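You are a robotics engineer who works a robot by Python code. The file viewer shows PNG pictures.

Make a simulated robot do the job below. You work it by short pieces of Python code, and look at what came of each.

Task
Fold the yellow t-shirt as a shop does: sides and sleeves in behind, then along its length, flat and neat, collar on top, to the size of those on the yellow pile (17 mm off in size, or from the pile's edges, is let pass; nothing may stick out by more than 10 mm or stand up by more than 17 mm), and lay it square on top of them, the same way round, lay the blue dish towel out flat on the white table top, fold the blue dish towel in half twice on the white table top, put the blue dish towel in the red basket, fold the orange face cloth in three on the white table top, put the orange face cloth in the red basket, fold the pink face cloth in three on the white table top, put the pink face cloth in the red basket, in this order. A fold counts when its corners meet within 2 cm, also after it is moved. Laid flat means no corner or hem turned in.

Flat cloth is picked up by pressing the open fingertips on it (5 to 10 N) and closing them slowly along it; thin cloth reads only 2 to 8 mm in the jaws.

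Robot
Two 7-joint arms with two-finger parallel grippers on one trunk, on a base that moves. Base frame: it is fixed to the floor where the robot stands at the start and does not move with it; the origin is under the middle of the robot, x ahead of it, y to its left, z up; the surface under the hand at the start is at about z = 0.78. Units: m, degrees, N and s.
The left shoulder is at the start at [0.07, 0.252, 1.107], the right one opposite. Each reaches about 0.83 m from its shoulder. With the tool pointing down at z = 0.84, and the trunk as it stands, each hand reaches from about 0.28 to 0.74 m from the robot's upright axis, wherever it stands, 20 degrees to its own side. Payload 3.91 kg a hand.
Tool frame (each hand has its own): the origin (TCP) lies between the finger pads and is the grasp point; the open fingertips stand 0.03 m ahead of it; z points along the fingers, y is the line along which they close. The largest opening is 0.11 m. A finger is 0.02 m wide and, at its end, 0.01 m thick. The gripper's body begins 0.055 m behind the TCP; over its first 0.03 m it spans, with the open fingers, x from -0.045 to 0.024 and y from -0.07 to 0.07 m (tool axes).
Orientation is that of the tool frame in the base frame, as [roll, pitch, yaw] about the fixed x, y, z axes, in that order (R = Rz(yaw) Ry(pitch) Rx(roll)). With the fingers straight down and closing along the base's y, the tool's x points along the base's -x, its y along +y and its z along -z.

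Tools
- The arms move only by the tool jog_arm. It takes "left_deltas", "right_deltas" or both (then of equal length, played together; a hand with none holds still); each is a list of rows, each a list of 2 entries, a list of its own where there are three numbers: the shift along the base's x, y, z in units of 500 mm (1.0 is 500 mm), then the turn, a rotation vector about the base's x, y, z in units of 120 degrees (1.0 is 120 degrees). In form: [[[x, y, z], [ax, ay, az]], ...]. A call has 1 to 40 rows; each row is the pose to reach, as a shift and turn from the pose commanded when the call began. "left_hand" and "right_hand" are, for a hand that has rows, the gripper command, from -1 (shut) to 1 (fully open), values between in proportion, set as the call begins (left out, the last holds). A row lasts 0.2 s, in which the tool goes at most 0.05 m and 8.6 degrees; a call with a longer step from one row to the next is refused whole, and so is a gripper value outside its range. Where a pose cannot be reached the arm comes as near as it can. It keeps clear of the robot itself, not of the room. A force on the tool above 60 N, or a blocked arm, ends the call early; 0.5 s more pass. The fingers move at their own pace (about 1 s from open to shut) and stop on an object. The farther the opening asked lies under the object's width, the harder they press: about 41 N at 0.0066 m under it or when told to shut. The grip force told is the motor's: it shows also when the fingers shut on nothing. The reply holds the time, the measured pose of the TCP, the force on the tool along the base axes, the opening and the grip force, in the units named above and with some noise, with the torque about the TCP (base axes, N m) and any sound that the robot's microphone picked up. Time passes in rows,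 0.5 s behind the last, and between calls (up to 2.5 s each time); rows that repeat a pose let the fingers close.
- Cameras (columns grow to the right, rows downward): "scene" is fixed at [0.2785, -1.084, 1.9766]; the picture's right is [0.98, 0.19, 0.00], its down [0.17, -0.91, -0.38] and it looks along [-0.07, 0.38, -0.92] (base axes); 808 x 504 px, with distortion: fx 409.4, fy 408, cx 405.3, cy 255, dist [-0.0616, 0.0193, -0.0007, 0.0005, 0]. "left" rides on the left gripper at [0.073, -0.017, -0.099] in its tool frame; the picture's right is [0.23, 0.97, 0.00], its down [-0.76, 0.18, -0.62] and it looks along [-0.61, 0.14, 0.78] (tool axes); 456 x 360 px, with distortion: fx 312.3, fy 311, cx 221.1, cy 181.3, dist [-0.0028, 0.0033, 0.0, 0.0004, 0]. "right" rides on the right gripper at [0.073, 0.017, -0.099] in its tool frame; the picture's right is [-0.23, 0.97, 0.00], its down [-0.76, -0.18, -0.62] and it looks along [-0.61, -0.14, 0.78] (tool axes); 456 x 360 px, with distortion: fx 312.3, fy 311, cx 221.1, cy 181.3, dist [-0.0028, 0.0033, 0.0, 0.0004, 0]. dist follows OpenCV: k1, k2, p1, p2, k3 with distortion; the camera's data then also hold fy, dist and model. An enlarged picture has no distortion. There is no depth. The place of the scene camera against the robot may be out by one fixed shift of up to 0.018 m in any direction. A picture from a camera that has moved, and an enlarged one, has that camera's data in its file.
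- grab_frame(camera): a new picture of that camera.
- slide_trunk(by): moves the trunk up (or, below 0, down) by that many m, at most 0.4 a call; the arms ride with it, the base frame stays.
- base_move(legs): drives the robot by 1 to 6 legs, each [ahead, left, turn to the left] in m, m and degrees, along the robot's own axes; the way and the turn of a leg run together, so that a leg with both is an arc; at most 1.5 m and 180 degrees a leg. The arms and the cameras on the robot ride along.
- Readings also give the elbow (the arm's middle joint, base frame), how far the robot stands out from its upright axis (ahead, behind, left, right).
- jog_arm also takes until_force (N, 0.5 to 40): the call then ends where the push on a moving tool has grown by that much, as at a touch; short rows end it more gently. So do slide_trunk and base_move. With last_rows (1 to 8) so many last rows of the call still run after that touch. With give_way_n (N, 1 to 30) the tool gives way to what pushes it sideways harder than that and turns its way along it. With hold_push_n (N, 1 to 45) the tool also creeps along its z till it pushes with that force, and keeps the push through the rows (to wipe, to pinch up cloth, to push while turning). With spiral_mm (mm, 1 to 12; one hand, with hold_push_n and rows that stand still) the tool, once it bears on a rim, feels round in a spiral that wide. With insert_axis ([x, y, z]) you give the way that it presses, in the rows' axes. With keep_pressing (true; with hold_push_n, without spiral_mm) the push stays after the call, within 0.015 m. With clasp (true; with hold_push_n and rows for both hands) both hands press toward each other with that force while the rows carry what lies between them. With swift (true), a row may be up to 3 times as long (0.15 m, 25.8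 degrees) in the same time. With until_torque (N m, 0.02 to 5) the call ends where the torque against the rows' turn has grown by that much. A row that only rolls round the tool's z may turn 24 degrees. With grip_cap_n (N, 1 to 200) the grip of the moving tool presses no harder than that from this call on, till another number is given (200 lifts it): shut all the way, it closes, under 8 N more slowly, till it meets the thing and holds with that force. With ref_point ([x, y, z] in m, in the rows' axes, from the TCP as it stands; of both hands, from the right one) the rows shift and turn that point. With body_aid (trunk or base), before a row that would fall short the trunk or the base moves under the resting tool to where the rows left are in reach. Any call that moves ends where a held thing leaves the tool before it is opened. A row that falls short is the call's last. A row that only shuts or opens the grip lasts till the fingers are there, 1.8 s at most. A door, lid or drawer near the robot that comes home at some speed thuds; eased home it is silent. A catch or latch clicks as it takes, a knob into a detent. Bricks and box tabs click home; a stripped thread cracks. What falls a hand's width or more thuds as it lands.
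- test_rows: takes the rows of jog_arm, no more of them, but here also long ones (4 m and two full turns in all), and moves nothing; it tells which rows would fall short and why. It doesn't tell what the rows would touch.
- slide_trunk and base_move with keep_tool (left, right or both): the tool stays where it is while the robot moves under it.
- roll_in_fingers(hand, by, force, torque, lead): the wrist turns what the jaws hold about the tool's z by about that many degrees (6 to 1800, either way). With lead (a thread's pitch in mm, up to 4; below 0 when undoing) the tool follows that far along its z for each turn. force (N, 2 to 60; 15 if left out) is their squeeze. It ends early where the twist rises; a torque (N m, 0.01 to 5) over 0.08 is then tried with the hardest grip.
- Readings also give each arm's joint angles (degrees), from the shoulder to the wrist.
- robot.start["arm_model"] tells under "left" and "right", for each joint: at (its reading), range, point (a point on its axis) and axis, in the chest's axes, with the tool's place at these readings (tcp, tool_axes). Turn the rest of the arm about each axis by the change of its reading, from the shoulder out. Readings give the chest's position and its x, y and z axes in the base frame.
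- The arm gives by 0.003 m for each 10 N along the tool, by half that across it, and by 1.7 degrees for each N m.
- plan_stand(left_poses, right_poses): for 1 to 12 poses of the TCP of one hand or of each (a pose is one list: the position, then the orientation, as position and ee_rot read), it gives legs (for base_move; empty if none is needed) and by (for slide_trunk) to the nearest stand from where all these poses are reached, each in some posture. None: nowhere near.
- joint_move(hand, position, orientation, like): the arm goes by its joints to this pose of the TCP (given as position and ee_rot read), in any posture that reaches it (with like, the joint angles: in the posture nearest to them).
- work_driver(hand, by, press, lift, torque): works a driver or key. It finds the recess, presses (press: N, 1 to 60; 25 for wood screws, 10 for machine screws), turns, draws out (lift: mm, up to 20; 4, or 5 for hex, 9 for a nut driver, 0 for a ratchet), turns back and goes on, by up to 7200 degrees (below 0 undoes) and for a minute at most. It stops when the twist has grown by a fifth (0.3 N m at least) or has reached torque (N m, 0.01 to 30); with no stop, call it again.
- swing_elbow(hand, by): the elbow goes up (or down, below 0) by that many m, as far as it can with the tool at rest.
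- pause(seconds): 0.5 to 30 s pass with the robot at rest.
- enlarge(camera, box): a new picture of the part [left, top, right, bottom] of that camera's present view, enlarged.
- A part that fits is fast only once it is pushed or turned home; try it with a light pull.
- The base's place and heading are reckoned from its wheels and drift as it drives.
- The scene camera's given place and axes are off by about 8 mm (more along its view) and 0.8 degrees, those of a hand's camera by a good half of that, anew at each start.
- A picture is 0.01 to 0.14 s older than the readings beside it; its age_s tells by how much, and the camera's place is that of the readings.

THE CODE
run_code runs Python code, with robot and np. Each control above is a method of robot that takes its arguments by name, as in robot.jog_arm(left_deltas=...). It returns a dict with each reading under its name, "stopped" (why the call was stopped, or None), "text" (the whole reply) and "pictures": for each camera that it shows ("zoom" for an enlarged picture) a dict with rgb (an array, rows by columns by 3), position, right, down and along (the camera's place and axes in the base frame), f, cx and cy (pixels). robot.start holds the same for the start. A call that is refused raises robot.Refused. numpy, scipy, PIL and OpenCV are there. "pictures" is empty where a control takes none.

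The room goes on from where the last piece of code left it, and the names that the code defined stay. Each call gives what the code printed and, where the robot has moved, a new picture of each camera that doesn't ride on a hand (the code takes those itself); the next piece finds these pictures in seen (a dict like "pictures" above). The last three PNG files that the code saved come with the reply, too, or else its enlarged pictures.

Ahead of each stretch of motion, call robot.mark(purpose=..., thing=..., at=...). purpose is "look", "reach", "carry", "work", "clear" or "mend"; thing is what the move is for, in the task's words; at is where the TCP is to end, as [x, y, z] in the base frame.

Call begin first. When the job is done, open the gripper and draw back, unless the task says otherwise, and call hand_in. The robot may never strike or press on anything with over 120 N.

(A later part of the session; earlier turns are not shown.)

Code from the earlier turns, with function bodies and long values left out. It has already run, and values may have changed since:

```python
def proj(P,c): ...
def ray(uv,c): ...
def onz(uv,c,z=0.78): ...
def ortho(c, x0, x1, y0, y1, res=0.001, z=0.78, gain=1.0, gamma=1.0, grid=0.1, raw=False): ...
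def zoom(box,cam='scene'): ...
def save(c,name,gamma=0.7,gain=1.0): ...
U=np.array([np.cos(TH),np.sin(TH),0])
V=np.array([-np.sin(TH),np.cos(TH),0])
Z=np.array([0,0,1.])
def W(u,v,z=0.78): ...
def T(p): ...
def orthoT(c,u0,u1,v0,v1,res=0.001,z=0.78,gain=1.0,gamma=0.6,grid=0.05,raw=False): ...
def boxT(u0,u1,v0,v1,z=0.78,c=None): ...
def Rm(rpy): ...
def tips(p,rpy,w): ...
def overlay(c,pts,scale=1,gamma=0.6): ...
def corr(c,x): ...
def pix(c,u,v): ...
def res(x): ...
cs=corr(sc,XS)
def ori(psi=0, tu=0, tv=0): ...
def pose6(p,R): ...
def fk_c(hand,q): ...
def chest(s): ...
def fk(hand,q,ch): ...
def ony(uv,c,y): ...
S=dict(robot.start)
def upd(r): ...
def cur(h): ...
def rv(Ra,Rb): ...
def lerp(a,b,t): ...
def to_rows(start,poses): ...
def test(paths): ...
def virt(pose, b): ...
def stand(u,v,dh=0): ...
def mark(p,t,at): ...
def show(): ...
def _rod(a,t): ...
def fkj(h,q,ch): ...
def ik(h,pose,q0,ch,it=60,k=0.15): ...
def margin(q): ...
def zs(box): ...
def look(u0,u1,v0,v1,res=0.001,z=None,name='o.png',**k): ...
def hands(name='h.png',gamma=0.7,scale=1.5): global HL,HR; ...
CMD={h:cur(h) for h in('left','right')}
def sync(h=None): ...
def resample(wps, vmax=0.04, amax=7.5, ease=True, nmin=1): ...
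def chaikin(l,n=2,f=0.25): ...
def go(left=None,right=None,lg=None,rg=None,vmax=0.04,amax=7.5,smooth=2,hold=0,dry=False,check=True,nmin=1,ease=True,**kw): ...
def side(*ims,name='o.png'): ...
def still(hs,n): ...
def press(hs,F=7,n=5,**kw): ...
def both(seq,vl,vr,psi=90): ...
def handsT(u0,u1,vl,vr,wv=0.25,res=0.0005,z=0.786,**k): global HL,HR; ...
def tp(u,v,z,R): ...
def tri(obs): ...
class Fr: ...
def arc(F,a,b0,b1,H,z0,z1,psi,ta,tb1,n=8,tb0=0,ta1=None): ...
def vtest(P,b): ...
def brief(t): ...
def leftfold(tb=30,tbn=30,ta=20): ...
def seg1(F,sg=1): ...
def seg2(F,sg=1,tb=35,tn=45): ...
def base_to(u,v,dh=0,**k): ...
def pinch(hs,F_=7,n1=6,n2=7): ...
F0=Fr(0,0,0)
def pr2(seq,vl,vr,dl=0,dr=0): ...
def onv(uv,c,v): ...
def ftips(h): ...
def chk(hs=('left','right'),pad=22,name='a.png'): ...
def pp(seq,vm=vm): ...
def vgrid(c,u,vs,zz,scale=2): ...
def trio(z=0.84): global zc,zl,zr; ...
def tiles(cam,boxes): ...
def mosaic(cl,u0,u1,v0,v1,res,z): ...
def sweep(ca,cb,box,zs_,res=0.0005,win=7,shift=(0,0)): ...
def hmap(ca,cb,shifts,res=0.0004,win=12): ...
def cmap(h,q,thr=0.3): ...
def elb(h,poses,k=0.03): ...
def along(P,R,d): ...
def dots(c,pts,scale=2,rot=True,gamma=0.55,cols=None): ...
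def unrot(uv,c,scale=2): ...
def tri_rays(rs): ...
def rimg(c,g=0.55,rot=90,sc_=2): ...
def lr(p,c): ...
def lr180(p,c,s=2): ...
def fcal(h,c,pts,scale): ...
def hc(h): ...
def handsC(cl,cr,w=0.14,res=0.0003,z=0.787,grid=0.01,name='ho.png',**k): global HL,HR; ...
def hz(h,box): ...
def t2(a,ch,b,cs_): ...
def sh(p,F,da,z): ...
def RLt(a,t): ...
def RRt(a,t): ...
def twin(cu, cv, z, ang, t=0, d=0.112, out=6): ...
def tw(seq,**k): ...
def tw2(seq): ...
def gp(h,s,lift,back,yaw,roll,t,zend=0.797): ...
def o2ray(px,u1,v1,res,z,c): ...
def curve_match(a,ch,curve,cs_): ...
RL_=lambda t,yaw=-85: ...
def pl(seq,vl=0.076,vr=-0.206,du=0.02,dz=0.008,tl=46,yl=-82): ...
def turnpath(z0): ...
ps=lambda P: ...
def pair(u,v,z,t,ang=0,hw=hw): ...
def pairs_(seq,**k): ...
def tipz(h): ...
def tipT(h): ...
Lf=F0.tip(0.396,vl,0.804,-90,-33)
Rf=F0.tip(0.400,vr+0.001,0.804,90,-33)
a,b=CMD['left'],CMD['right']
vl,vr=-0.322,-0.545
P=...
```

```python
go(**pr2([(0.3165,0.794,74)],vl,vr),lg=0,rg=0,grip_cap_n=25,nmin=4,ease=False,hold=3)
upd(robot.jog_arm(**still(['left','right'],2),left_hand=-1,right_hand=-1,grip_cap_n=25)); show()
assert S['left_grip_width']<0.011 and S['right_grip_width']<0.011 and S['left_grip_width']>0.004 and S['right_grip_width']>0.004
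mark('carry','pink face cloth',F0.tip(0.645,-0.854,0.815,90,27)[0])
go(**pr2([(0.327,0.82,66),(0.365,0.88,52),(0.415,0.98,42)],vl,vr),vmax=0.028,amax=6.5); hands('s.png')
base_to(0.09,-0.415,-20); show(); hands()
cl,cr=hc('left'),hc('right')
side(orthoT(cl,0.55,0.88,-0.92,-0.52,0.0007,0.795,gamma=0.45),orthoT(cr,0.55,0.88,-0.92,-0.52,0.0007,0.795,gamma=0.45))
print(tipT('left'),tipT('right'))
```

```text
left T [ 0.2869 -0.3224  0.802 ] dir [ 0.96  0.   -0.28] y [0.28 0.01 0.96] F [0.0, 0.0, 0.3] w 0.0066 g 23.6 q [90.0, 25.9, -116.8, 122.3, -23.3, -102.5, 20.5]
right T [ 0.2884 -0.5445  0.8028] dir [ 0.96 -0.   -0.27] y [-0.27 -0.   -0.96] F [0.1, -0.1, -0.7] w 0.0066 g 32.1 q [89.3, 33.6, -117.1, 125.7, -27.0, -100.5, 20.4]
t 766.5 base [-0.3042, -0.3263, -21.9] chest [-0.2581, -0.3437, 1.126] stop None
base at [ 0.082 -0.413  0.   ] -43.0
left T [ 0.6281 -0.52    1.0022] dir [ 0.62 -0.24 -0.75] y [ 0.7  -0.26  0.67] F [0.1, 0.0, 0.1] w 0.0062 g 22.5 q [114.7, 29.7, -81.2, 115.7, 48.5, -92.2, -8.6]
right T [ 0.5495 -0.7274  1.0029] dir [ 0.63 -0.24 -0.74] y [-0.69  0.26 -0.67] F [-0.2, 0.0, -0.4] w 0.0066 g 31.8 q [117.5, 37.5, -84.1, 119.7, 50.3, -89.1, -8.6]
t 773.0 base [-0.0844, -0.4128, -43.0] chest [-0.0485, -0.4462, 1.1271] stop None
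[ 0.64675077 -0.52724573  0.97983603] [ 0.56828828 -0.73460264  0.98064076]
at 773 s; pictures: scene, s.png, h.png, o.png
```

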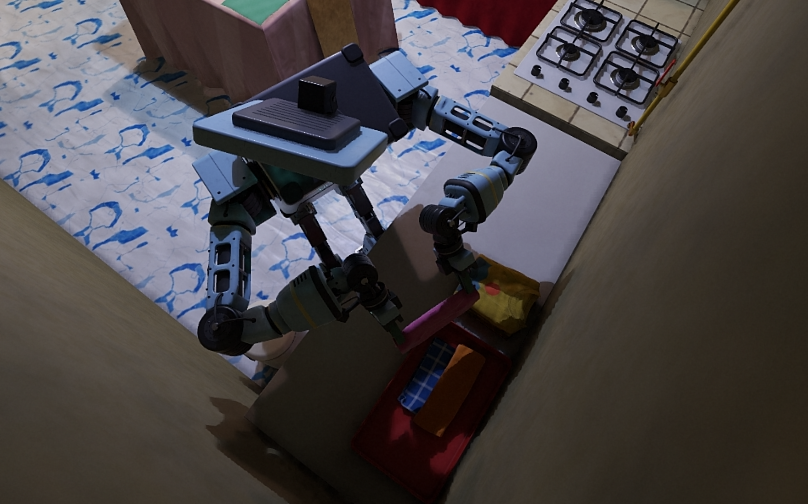

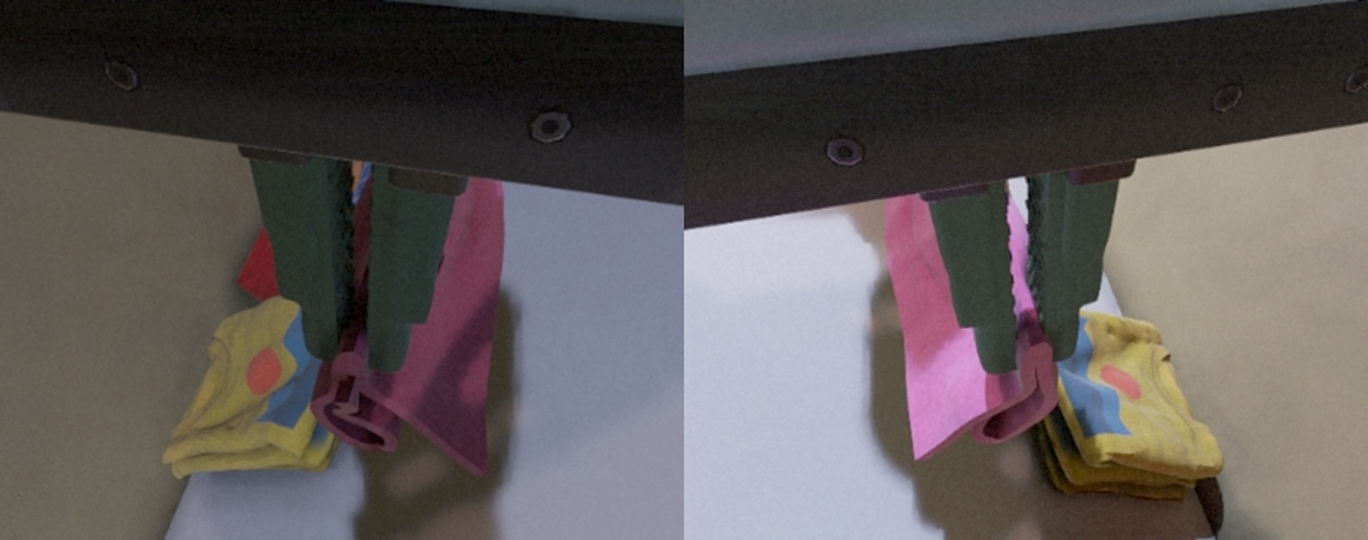

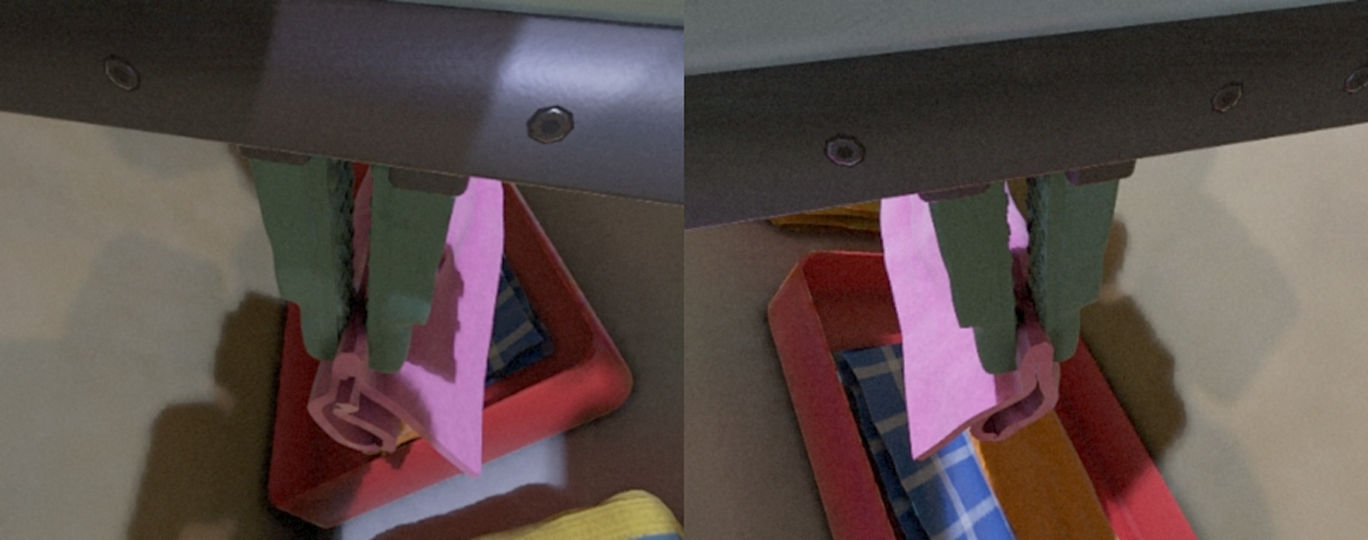

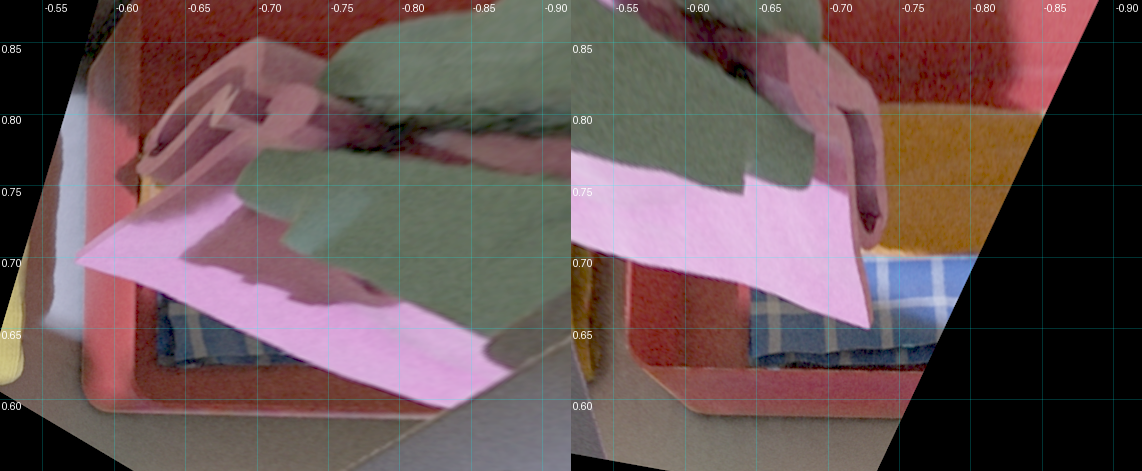

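```python
a=hz('left',[120,30,270,140]); b=hz('right',[195,35,325,145])
side(rimg(a,0.45,180,2),rimg(b,0.45,180,2))
def intool(h,c,px,x,s=1.5):
    P,R=cur(h); tip=P+0.03*R[:,2]; d=ray(unrot(px,c,s),c); o=np.asarray(c['position'])
    k=(x-(o-tip)@R[:,0])/(d@R[:,0]); q=o+k*d-tip
    f=np.cross(R[:,0],Z) if h=='left' else np.cross(Z,R[:,0]); f/=np.linalg.norm(f)
    return np.array([q@f,q[2]]).round(4)
for x in(0.012,0.018):
    print('L',x,[intool('left',cl,p,x) for p in[(480,473),(397,445),(350,356),(312,403)]])
    print('R',x,[intool('right',cr,p,x) for p in[(914-684,459),(975-684,436),(1040-684,345),(1057-684,392)]])
```

```text
L 0.012 [array([ 0.0045, -0.0831]), array([ 0.0228, -0.0531]), array([-0.0067,  0.0075]), array([ 0.0314, -0.0141])]
R 0.012 [array([ 0.0004, -0.066 ]), array([ 0.0118, -0.0436]), array([-0.0089,  0.0145]), array([ 0.0185, -0.0068])]
L 0.018 [array([-0.0055, -0.0664]), array([ 0.011 , -0.0393]), array([-0.0156,  0.0153]), array([ 0.0187, -0.0042])]
R 0.018 [array([-0.0092, -0.0508]), array([ 0.0011, -0.0306]), array([-0.0175,  0.0217]), array([0.0072, 0.0025])]
at 773 s; pictures: o.png
```

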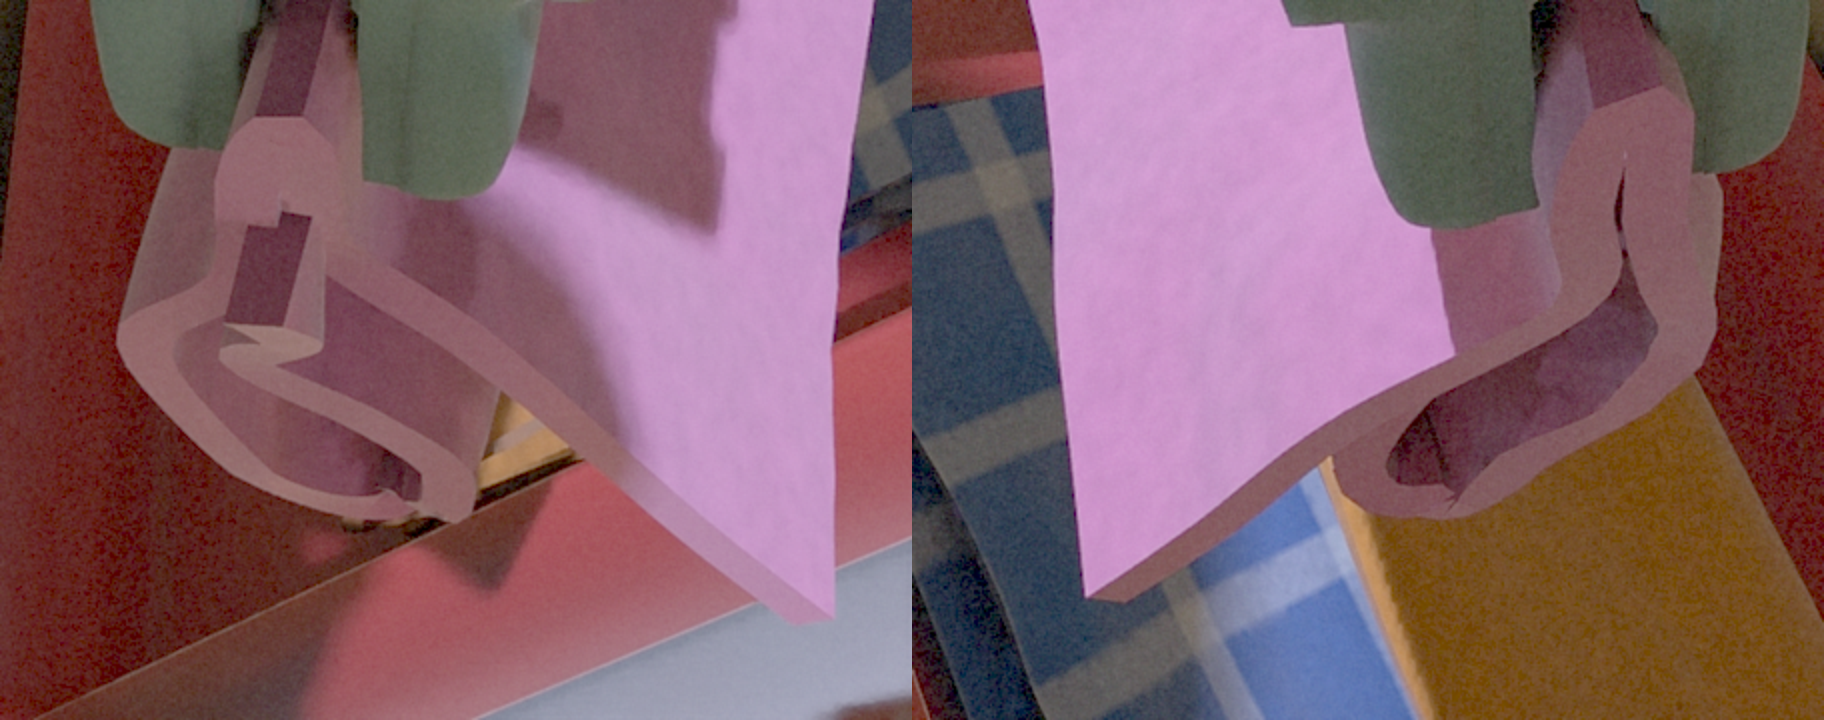

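```python
hw3=np.linalg.norm(tipT('left')-tipT('right'))/2; vc=-0.743; print(hw3)
P1=pairs_([(0.69,-0.69,0.965,44,-9),(0.752,vc,0.93,48,0),(0.752,vc,0.898,48,0)],hw=hw3)
P2=pairs_([(0.735,vc,0.882,48),(0.70,vc,0.852,42),(0.656,vc,0.821,31)],hw=hw3)
go(**P1,dry=True)
go(**P1,vmax=0.025,amax=5); hands('s.png')
go(**P2,vmax=0.013,amax=4); show(); hands()
c=look(0.55,0.90,-0.95,-0.5,0.0006,gamma=0.45,z=0.80)
```

```text
0.11085339140044019
8 rows: every row is in reach
left T [ 0.6401 -0.6326  0.8466] dir [ 0.52 -0.   -0.86] y [ 0.86 -0.    0.52] F [0.4, 0.0, 0.3] w 0.0062 g 21.9 q [102.0, 2.5, -86.2, 75.4, 42.2, -90.3, 2.8]
right T [ 0.6404 -0.8538  0.8467] dir [ 0.52  0.   -0.86] y [-0.86  0.   -0.52] F [0.2, -0.4, -0.3] w 0.0066 g 31.8 q [105.8, 38.7, -88.5, 80.3, 67.5, -53.6, -62.6]
t 779.6 base [-0.0844, -0.4128, -43.0] chest [-0.0484, -0.4461, 1.1267] stop None
at 780 s; pictures: scene, s.png, h.png, o.png
```

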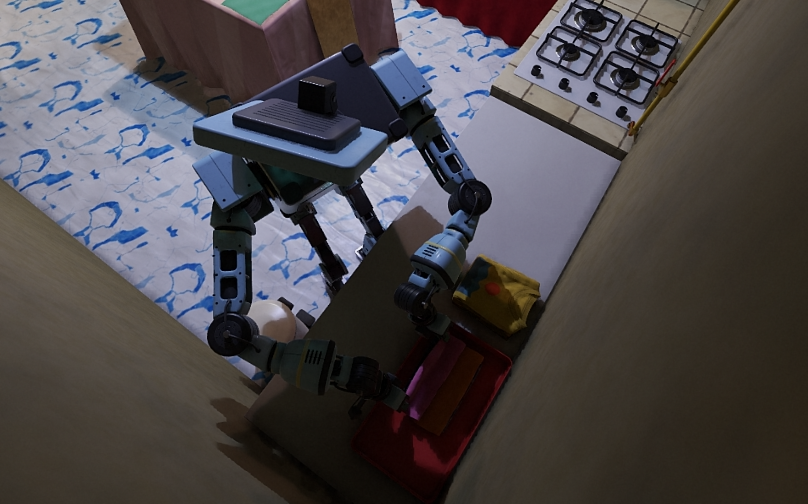

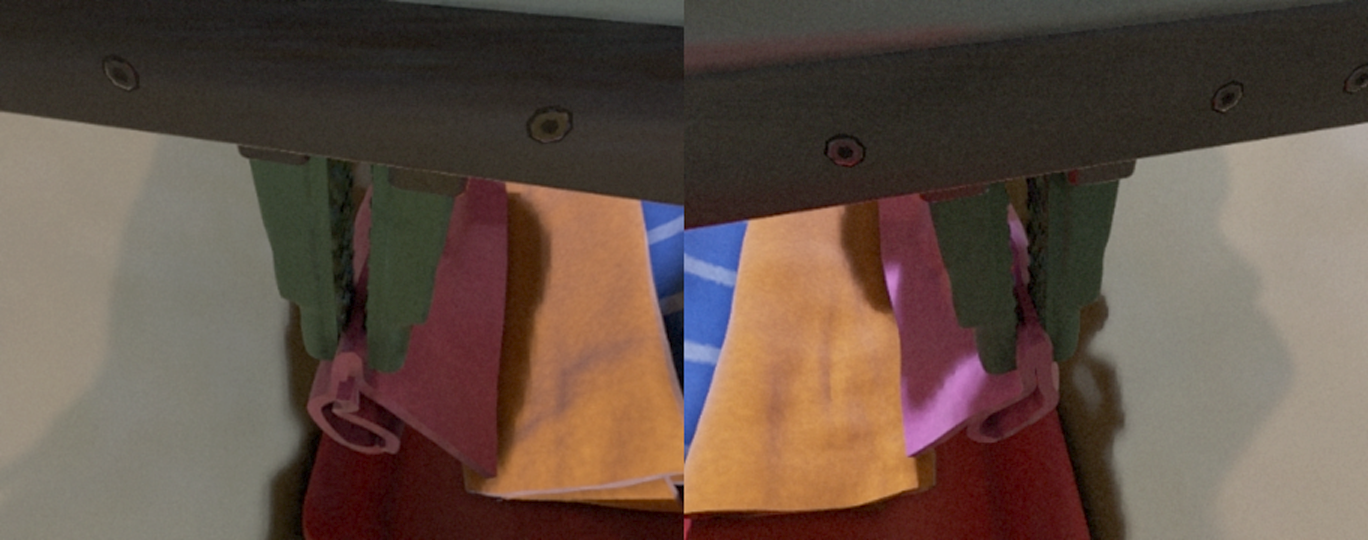

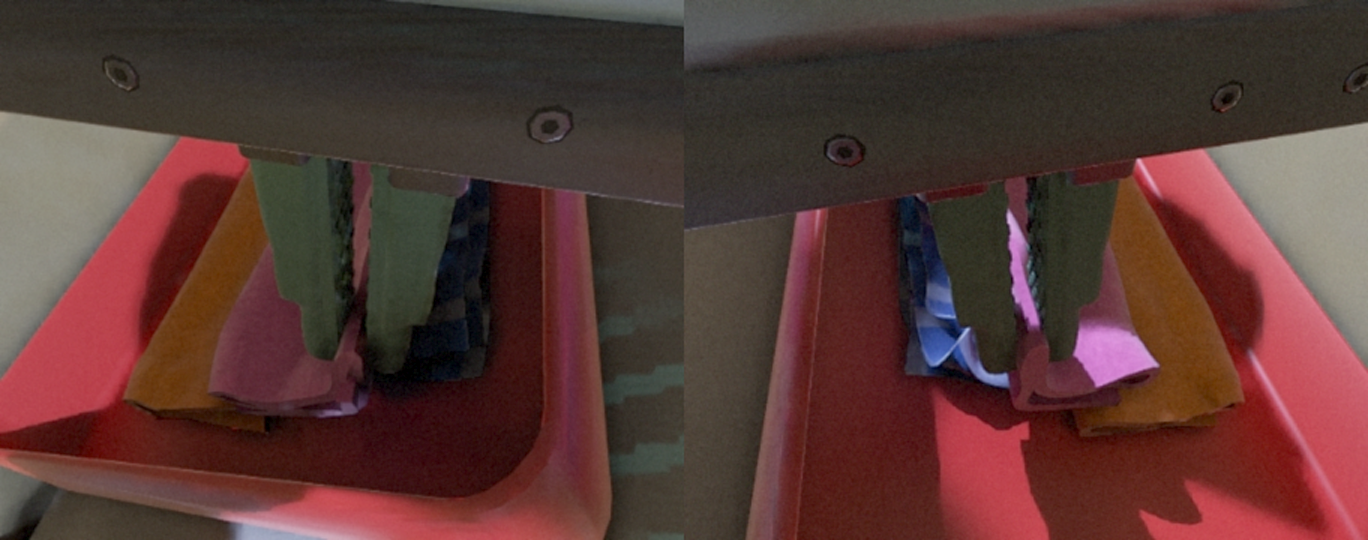

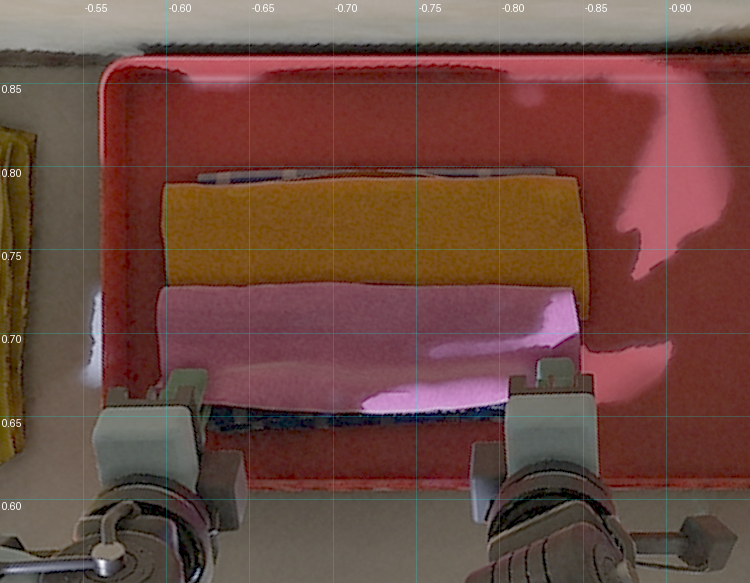

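```python
a=hz('left',[195,55,385,150]); b=hz('right',[70,55,265,150])
side(rimg(a,0.35,180,2),rimg(b,0.4,180,2))
```

```text
at 780 s; pictures: o.png
```

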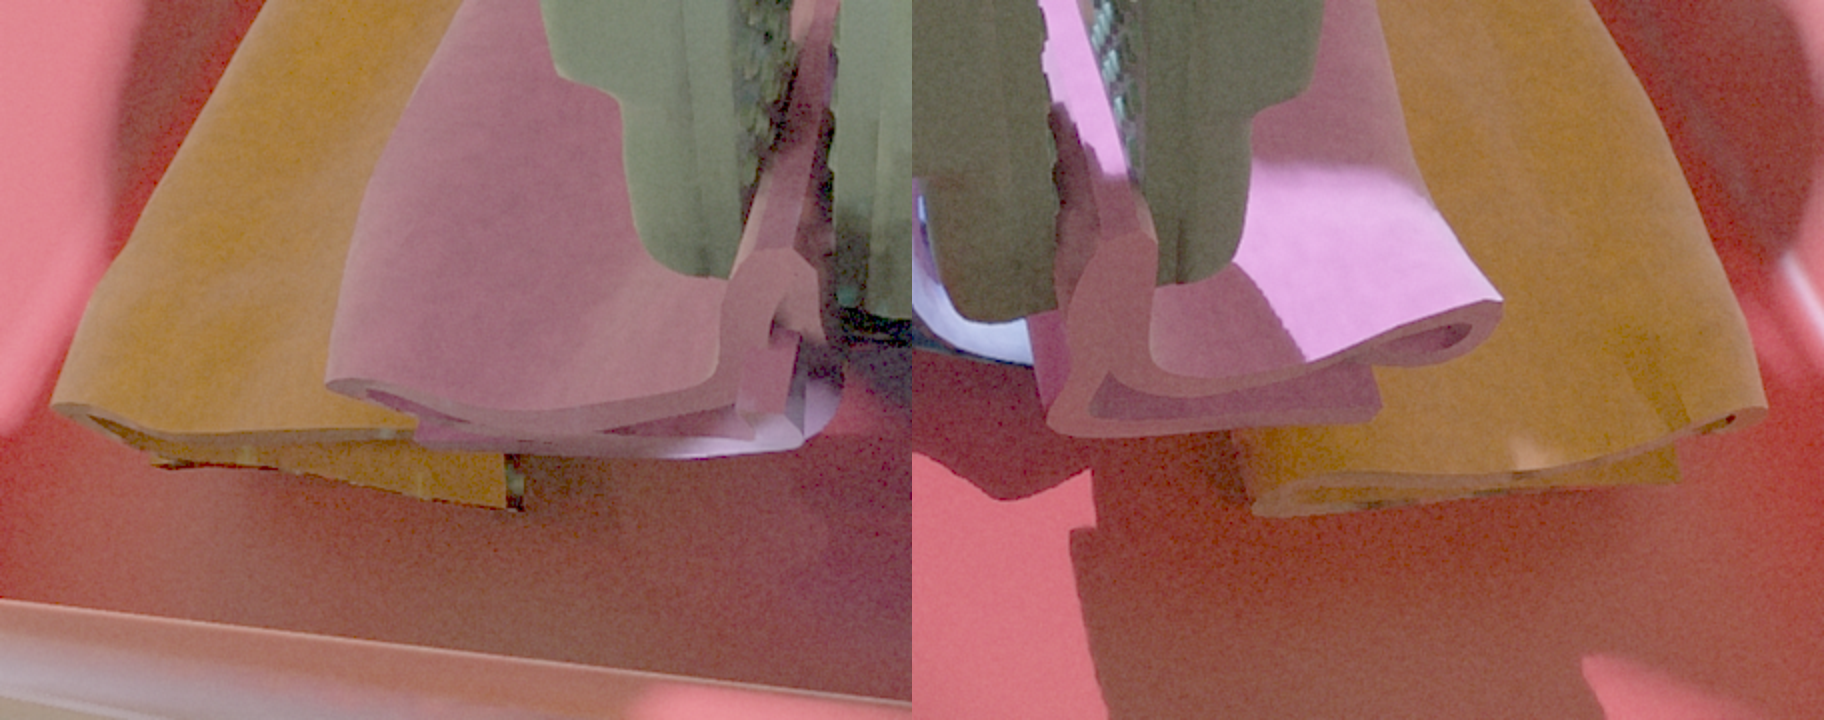

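```python
def pv(px,c,v): return onv(unrot(px,c,2),c,v)
for nm,c_,p,q,vs in[('pink L',a,(415,440),(325,382),(-0.616,-0.619)),('orange L',a,(155,465),(52,405),(-0.614,-0.617)),('pink R',b,(1382-912,412),(1503-912,302),(-0.862,-0.865)),('orange R',b,(1678-912,482),(1768-912,408),(-0.865,-0.868))]:
    for v in vs:
        A1,B1=pv(p,c_,v),pv(q,c_,v); print(nm,A1,B1,(B1-A1).round(4),np.linalg.norm(B1-A1).round(4))
```

```text
pink L [ 0.7162 -0.616   0.806 ] [ 0.7167 -0.616   0.8209] [0.0005 0.     0.0149] 0.0149
pink L [ 0.7236 -0.619   0.7997] [ 0.7242 -0.619   0.8154] [0.0006 0.     0.0157] 0.0157
orange L [ 0.7676 -0.614   0.8039] [ 0.767 -0.614  0.822] [-0.0006  0.      0.0181] 0.0181
orange L [ 0.7782 -0.617   0.7972] [ 0.7776 -0.617   0.8163] [-0.0006  0.      0.0191] 0.0191
pink R [ 0.7138 -0.862   0.7975] [ 0.7098 -0.862   0.8251] [-0.004   0.      0.0276] 0.0279
pink R [ 0.7075 -0.865   0.8034] [ 0.7037 -0.865   0.8298] [-0.0038  0.      0.0264] 0.0267
orange R [ 0.7898 -0.865   0.7817] [ 0.781  -0.865   0.8074] [-0.0088  0.      0.0257] 0.0272
orange R [ 0.7795 -0.868   0.7887] [ 0.7712 -0.868   0.8131] [-0.0083  0.      0.0244] 0.0258
at 780 s; pictures: none, as the robot has not moved
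```

```python
a0,b0=a,b
Lf,Rf=CMD['left'],CMD['right']
mark('clear','pink face cloth',pair(0.63,vc,0.92,22,hw=hw3)[1][0])
go(left=[Lf],right=[Rf],lg=0.022,rg=0.022,nmin=2,check=False)
go(**pairs_([(0.639,vc,0.84,29),(0.632,vc,0.865,26),(0.63,vc,0.90,22)],hw=hw3),vmax=0.016); show(); hands()
c=look(0.55,0.90,-0.95,-0.5,0.0006,gamma=0.45,z=0.80)
```

```text
left T [ 0.6185 -0.6322  0.9283] dir [ 0.37 -0.   -0.93] y [ 0.93 -0.    0.37] F [0.4, 0.2, 0.0] w 0.0222 g 0.1 q [107.1, 2.5, -76.7, 78.0, 53.8, -100.1, -0.9]
right T [ 0.6186 -0.8535  0.9277] dir [ 0.37 -0.   -0.93] y [-0.93  0.   -0.37] F [-0.3, -0.4, -0.3] w 0.0215 g 0.2 q [115.0, 39.3, -87.0, 82.2, 78.3, -70.4, -65.8]
t 782.3 base [-0.0844, -0.4128, -43.0] chest [-0.0484, -0.4459, 1.1272] stop None
at 782 s; pictures: scene, h.png, o.png
```

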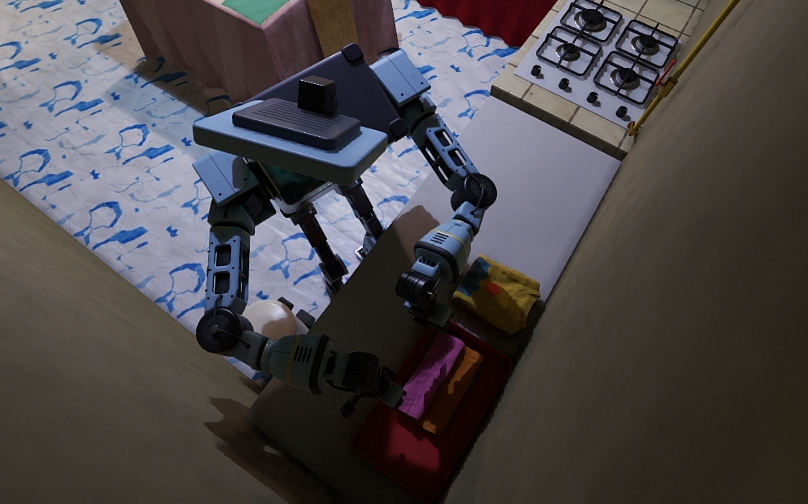

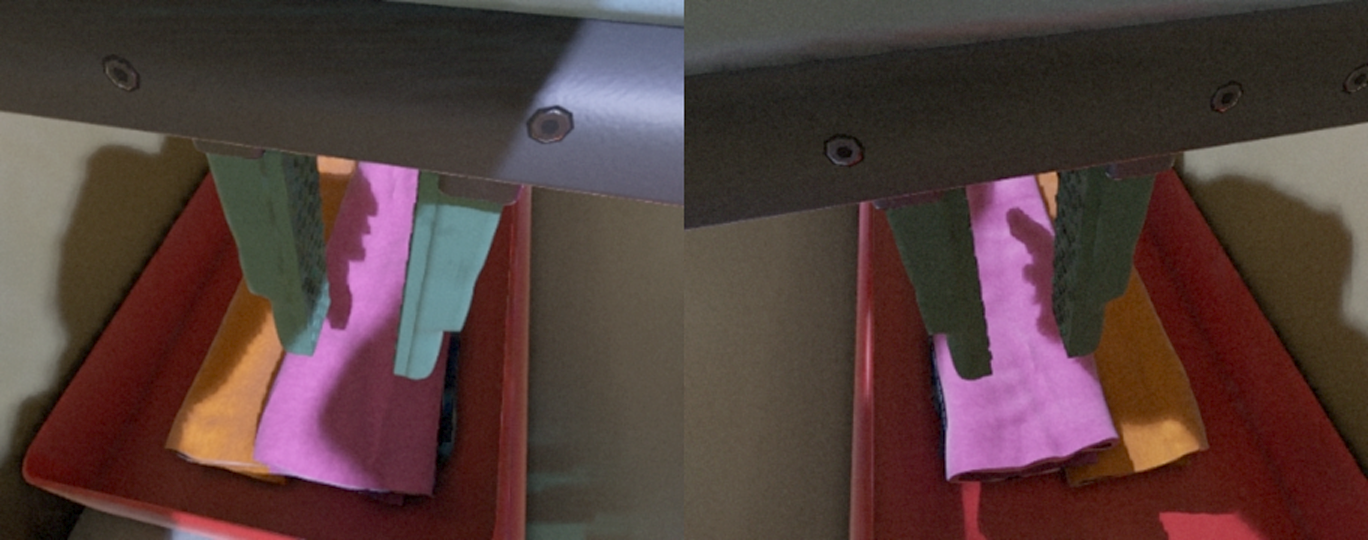

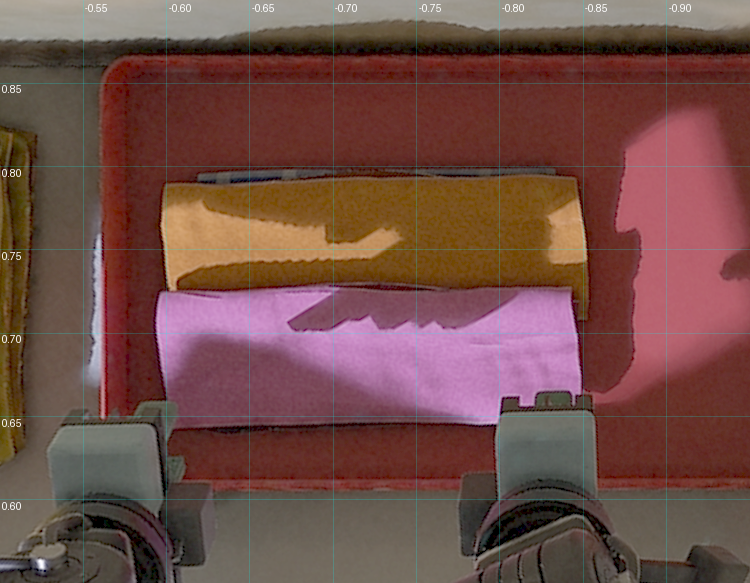

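```python
a1=hz('left',[155,10,355,90]); b1=hz('right',[95,20,295,95])
side(rimg(a1,0.35,180,2),rimg(b1,0.35,180,2))
a2=hz('left',[265,20,355,80]); b2=hz('right',[95,25,205,85]); side(rimg(a2,0.35,180,2),rimg(b2,0.3,180,2),name='h.png')
c1=zs(boxT(0.64,0.81,-0.88,-0.82,0.805,cs)); rimg(c1,0.35,0,2).save('s.png')
```

```text
at 782 s; pictures: o.png, h.png, s.png
```

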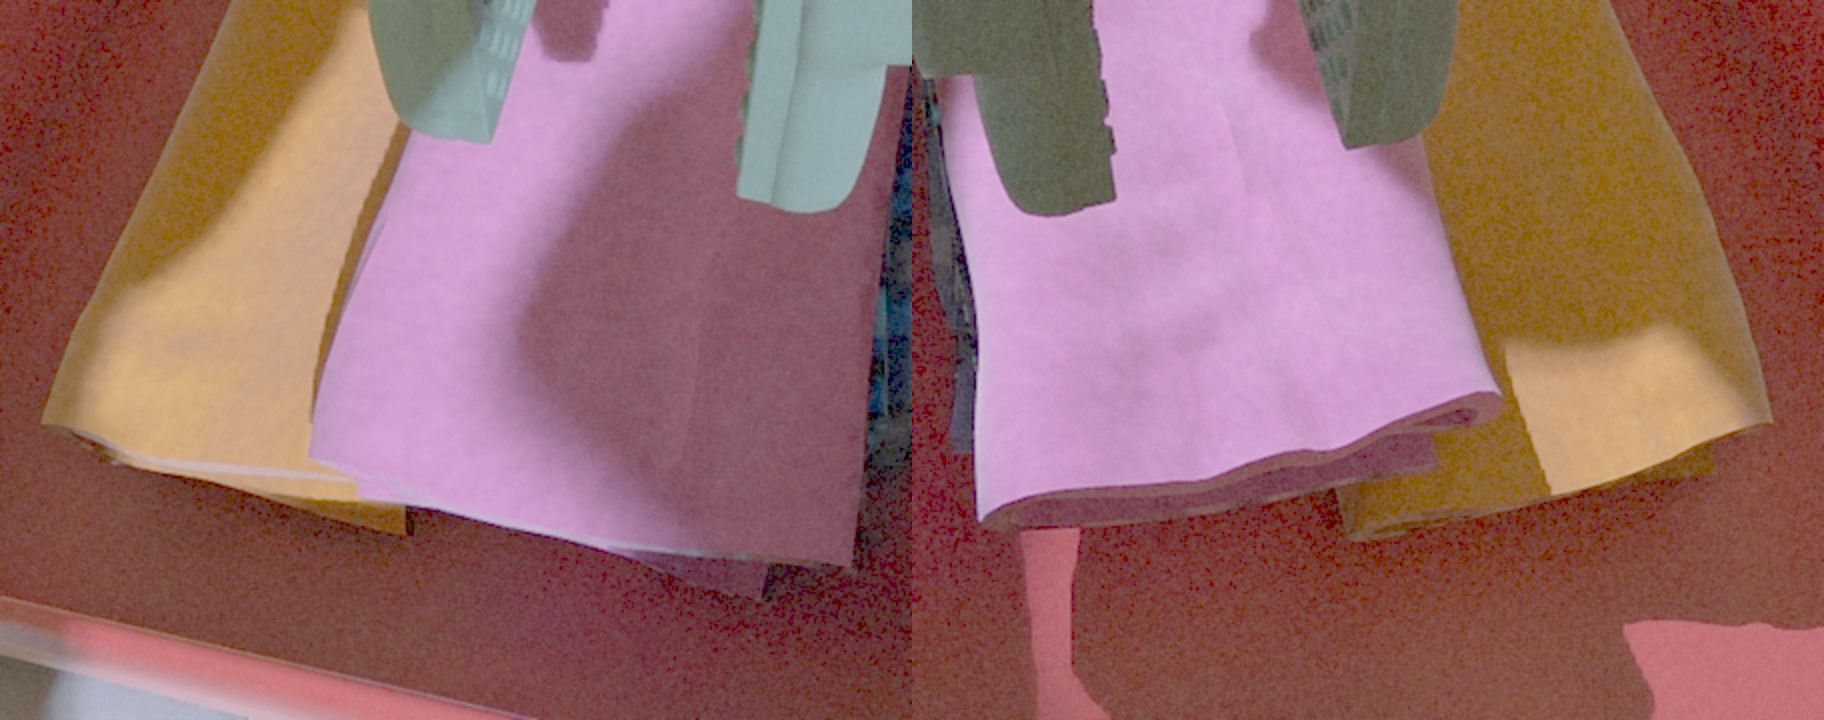

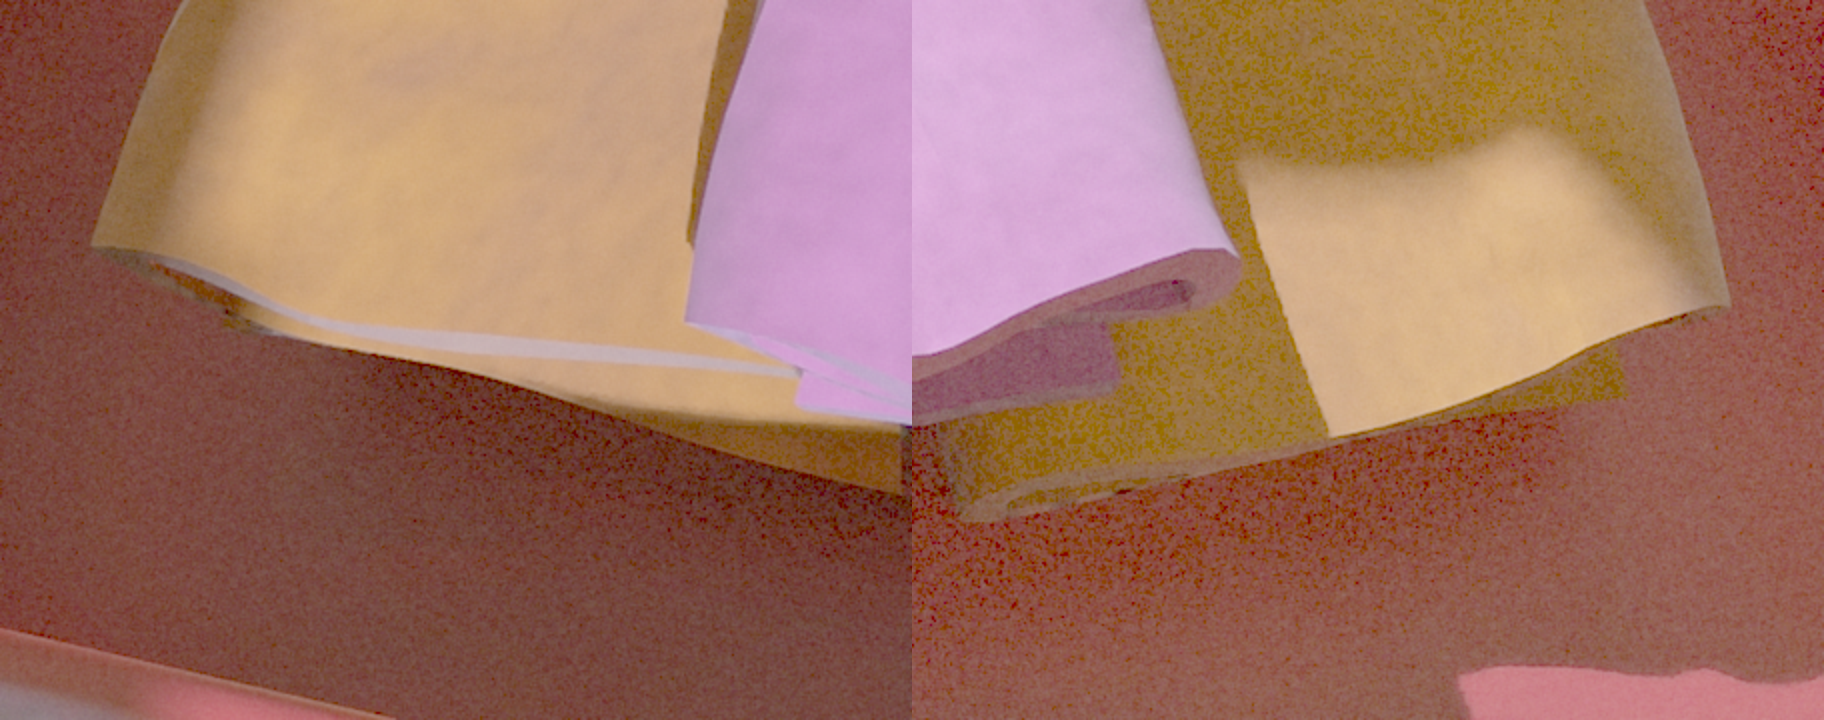

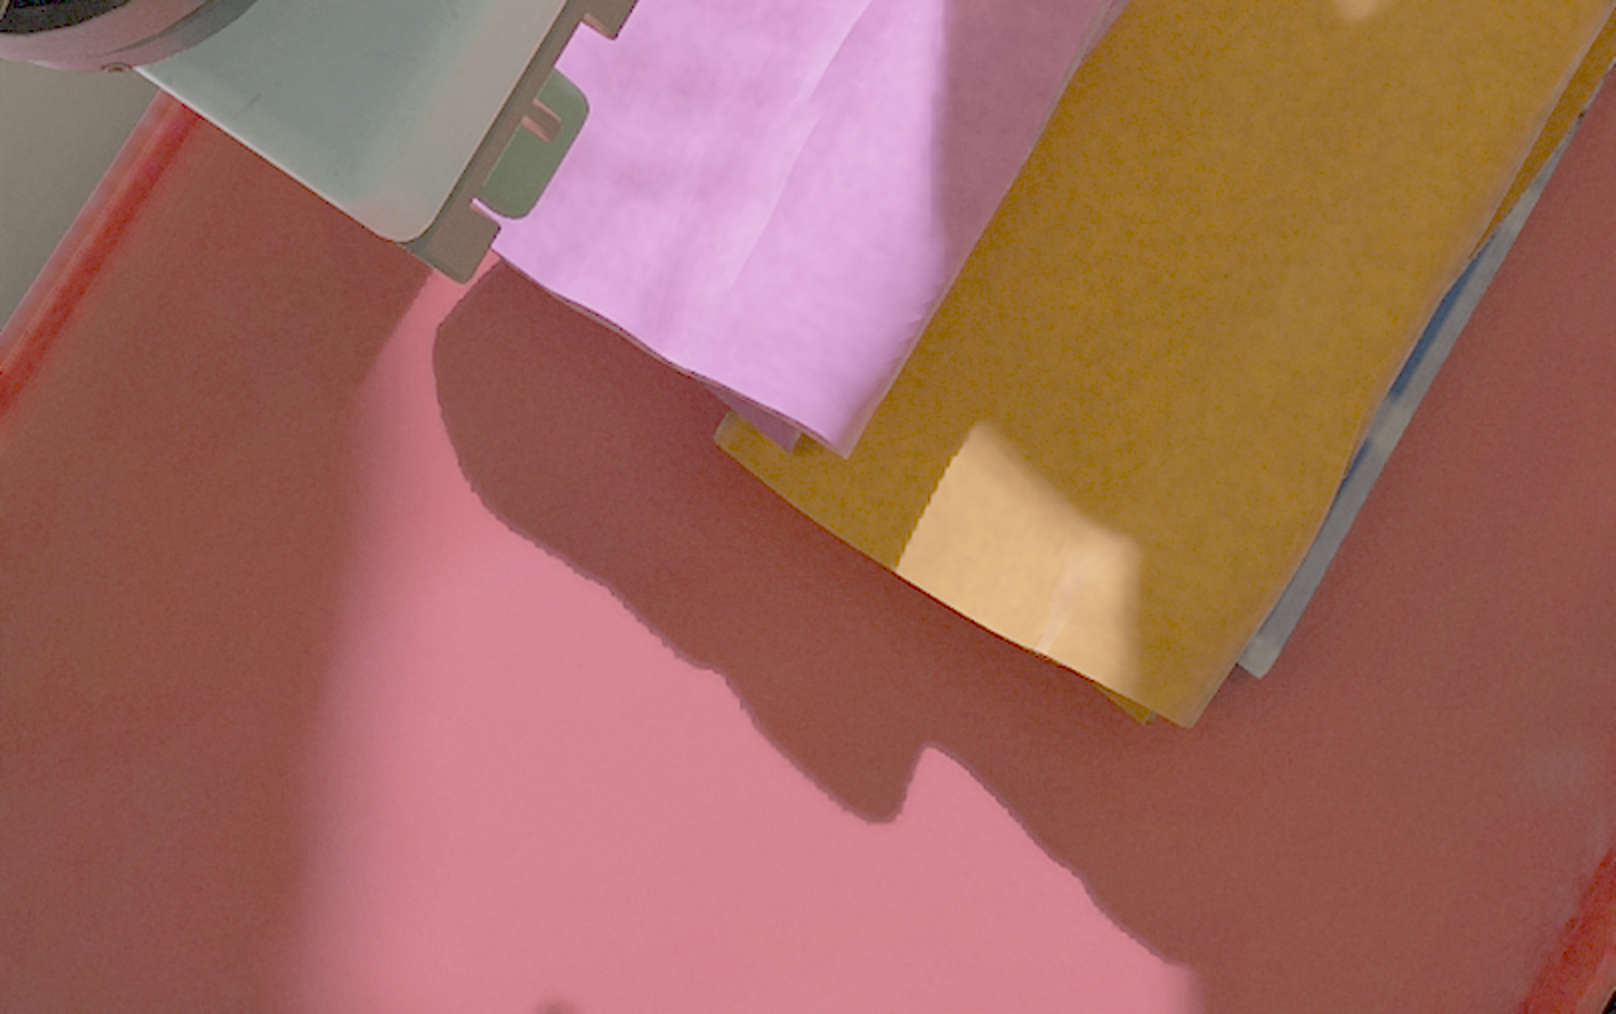

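```python
c1h=dict(c1); c1h['position']=np.asarray(c1['position'])-0.014*U-0.018*V
def sr(p): return (np.asarray(c1h['position']),ray((p[0]/2,p[1]/2),c1h))
res={}
for nm,ph,psn in[('pink F2',(1116-912,388),(793,446)),('pink fold',(1240-912,265),(847,456)),('orange F2',(1624-912,396),(1148,721)),('orange fold',(1728-912,307),(1187,727))]:
    res[nm],e=tri_rays([lr180(ph,b2),sr(psn)]); print(nm,res[nm],e)
for k in('pink','orange'): d=res[k+' fold']-res[k+' F2']; print(k,d.round(4),np.linalg.norm(d).round(4))
# left ends: two hand-camera positions (the orange one did not move in between)
r={}
for nm,p0_,p1_ in[('orange F2',(157,462),(113,460)),('orange fold',(52,405),(43,424))]:
    r[nm],e=tri_rays([lr180(p0_,a0),lr180(p1_,a1)]); print('L',nm,r[nm],e)
print(np.linalg.norm(r['orange fold']-r['orange F2']))
for nm,p,q in[('pink L F2/fold',(358,497),(310,456)),('pink L F1/hinge',(765,597),(852,566))]:
    for v in(-0.613,-0.618): print(nm,v,pv(p,a1,v),pv(q,a1,v))
orthoT(a1,0.62,0.80,-0.66,-0.58,0.0002,0.808,gamma=0.35,grid=0.01).save('o.png')
```

```text
pink F2 [ 0.7065 -0.8639  0.8013] [0.0004, 0.0004]
pink fold [ 0.7134 -0.86    0.8171] [0.0005, 0.0005]
orange F2 [ 0.7755 -0.8667  0.7887] [0.0014, 0.0014]
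orange fold [ 0.7794 -0.864   0.8043] [0.001, 0.001]
pink [0.0069 0.0039 0.0158] 0.0177
orange [0.0039 0.0027 0.0156] 0.0163
L orange F2 [ 0.7684 -0.6151  0.8032] [0.0004, 0.0004]
L orange fold [ 0.772  -0.6155  0.8193] [0.0001, 0.0001]
0.016502424064360983
pink L F2/fold -0.613 [ 0.7085 -0.613   0.8109] [ 0.7066 -0.613   0.8293]
pink L F2/fold -0.618 [ 0.7216 -0.618   0.792 ] [ 0.7195 -0.618   0.8121]
pink L F1/hinge -0.613 [ 0.6468 -0.613   0.7875] [ 0.6271 -0.613   0.8109]
pink L F1/hinge -0.618 [ 0.6541 -0.618   0.7664] [ 0.6326 -0.618   0.7919]
at 782 s; pictures: o.png
```

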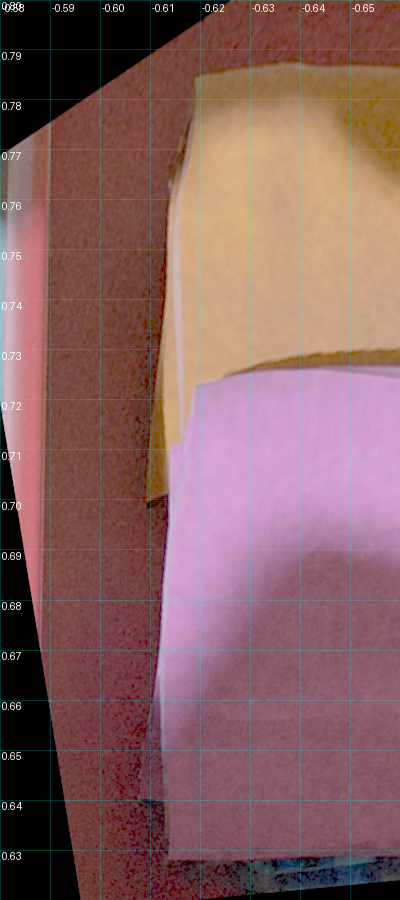

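```python
P=dict(left=[F0.tip(0.585,-0.615,0.905,-90,30),Fr(0.535,-0.58,-6).tip(0,0,0.90,-90,42)],right=[F0.tip(0.58,-0.835,0.915,90,28),Fr(0.51,-0.80,-8).tip(0,0,0.93,90,36)])
go(**P,dry=True); elb('right',P['right'])
mark('clear','pink face cloth',P['right'][-1][0])
go(**P,lg=0.09,rg=0.09,vmax=0.03); show(); hands()
c=look(0.55,0.90,-0.95,-0.25,0.0006,gamma=0.45,z=0.81)
```

```text
5 rows: every row is in reach
right [113.  49. -84. 102.  71. -69. -55.] 0.0 elbow [ 0.201 -0.974  1.097] wrist [ 0.477 -0.835  1.109]
right [110.  58. -82. 127.  56. -74. -30.] 0.0 elbow [ 0.155 -0.991  1.093] wrist [ 0.382 -0.782  1.108]
left T [ 0.5145 -0.5776  0.9226] dir [ 0.67 -0.07 -0.74] y [ 0.74 -0.08  0.67] F [0.4, 0.3, 0.2] w 0.0905 g 0.1 q [117.2, 7.1, -98.6, 113.8, 49.1, -104.2, 29.0]
right T [ 0.4923 -0.7983  0.9544] dir [ 0.58 -0.08 -0.81] y [-0.8   0.11 -0.59] F [0.2, -0.8, -0.5] w 0.0893 g 0.1 q [113.2, 58.1, -86.0, 126.7, 56.4, -72.0, -29.0]
t 784.0 base [-0.0844, -0.4128, -43.0] chest [-0.0483, -0.4462, 1.1273] stop None
at 784 s; pictures: scene, h.png, o.png
```

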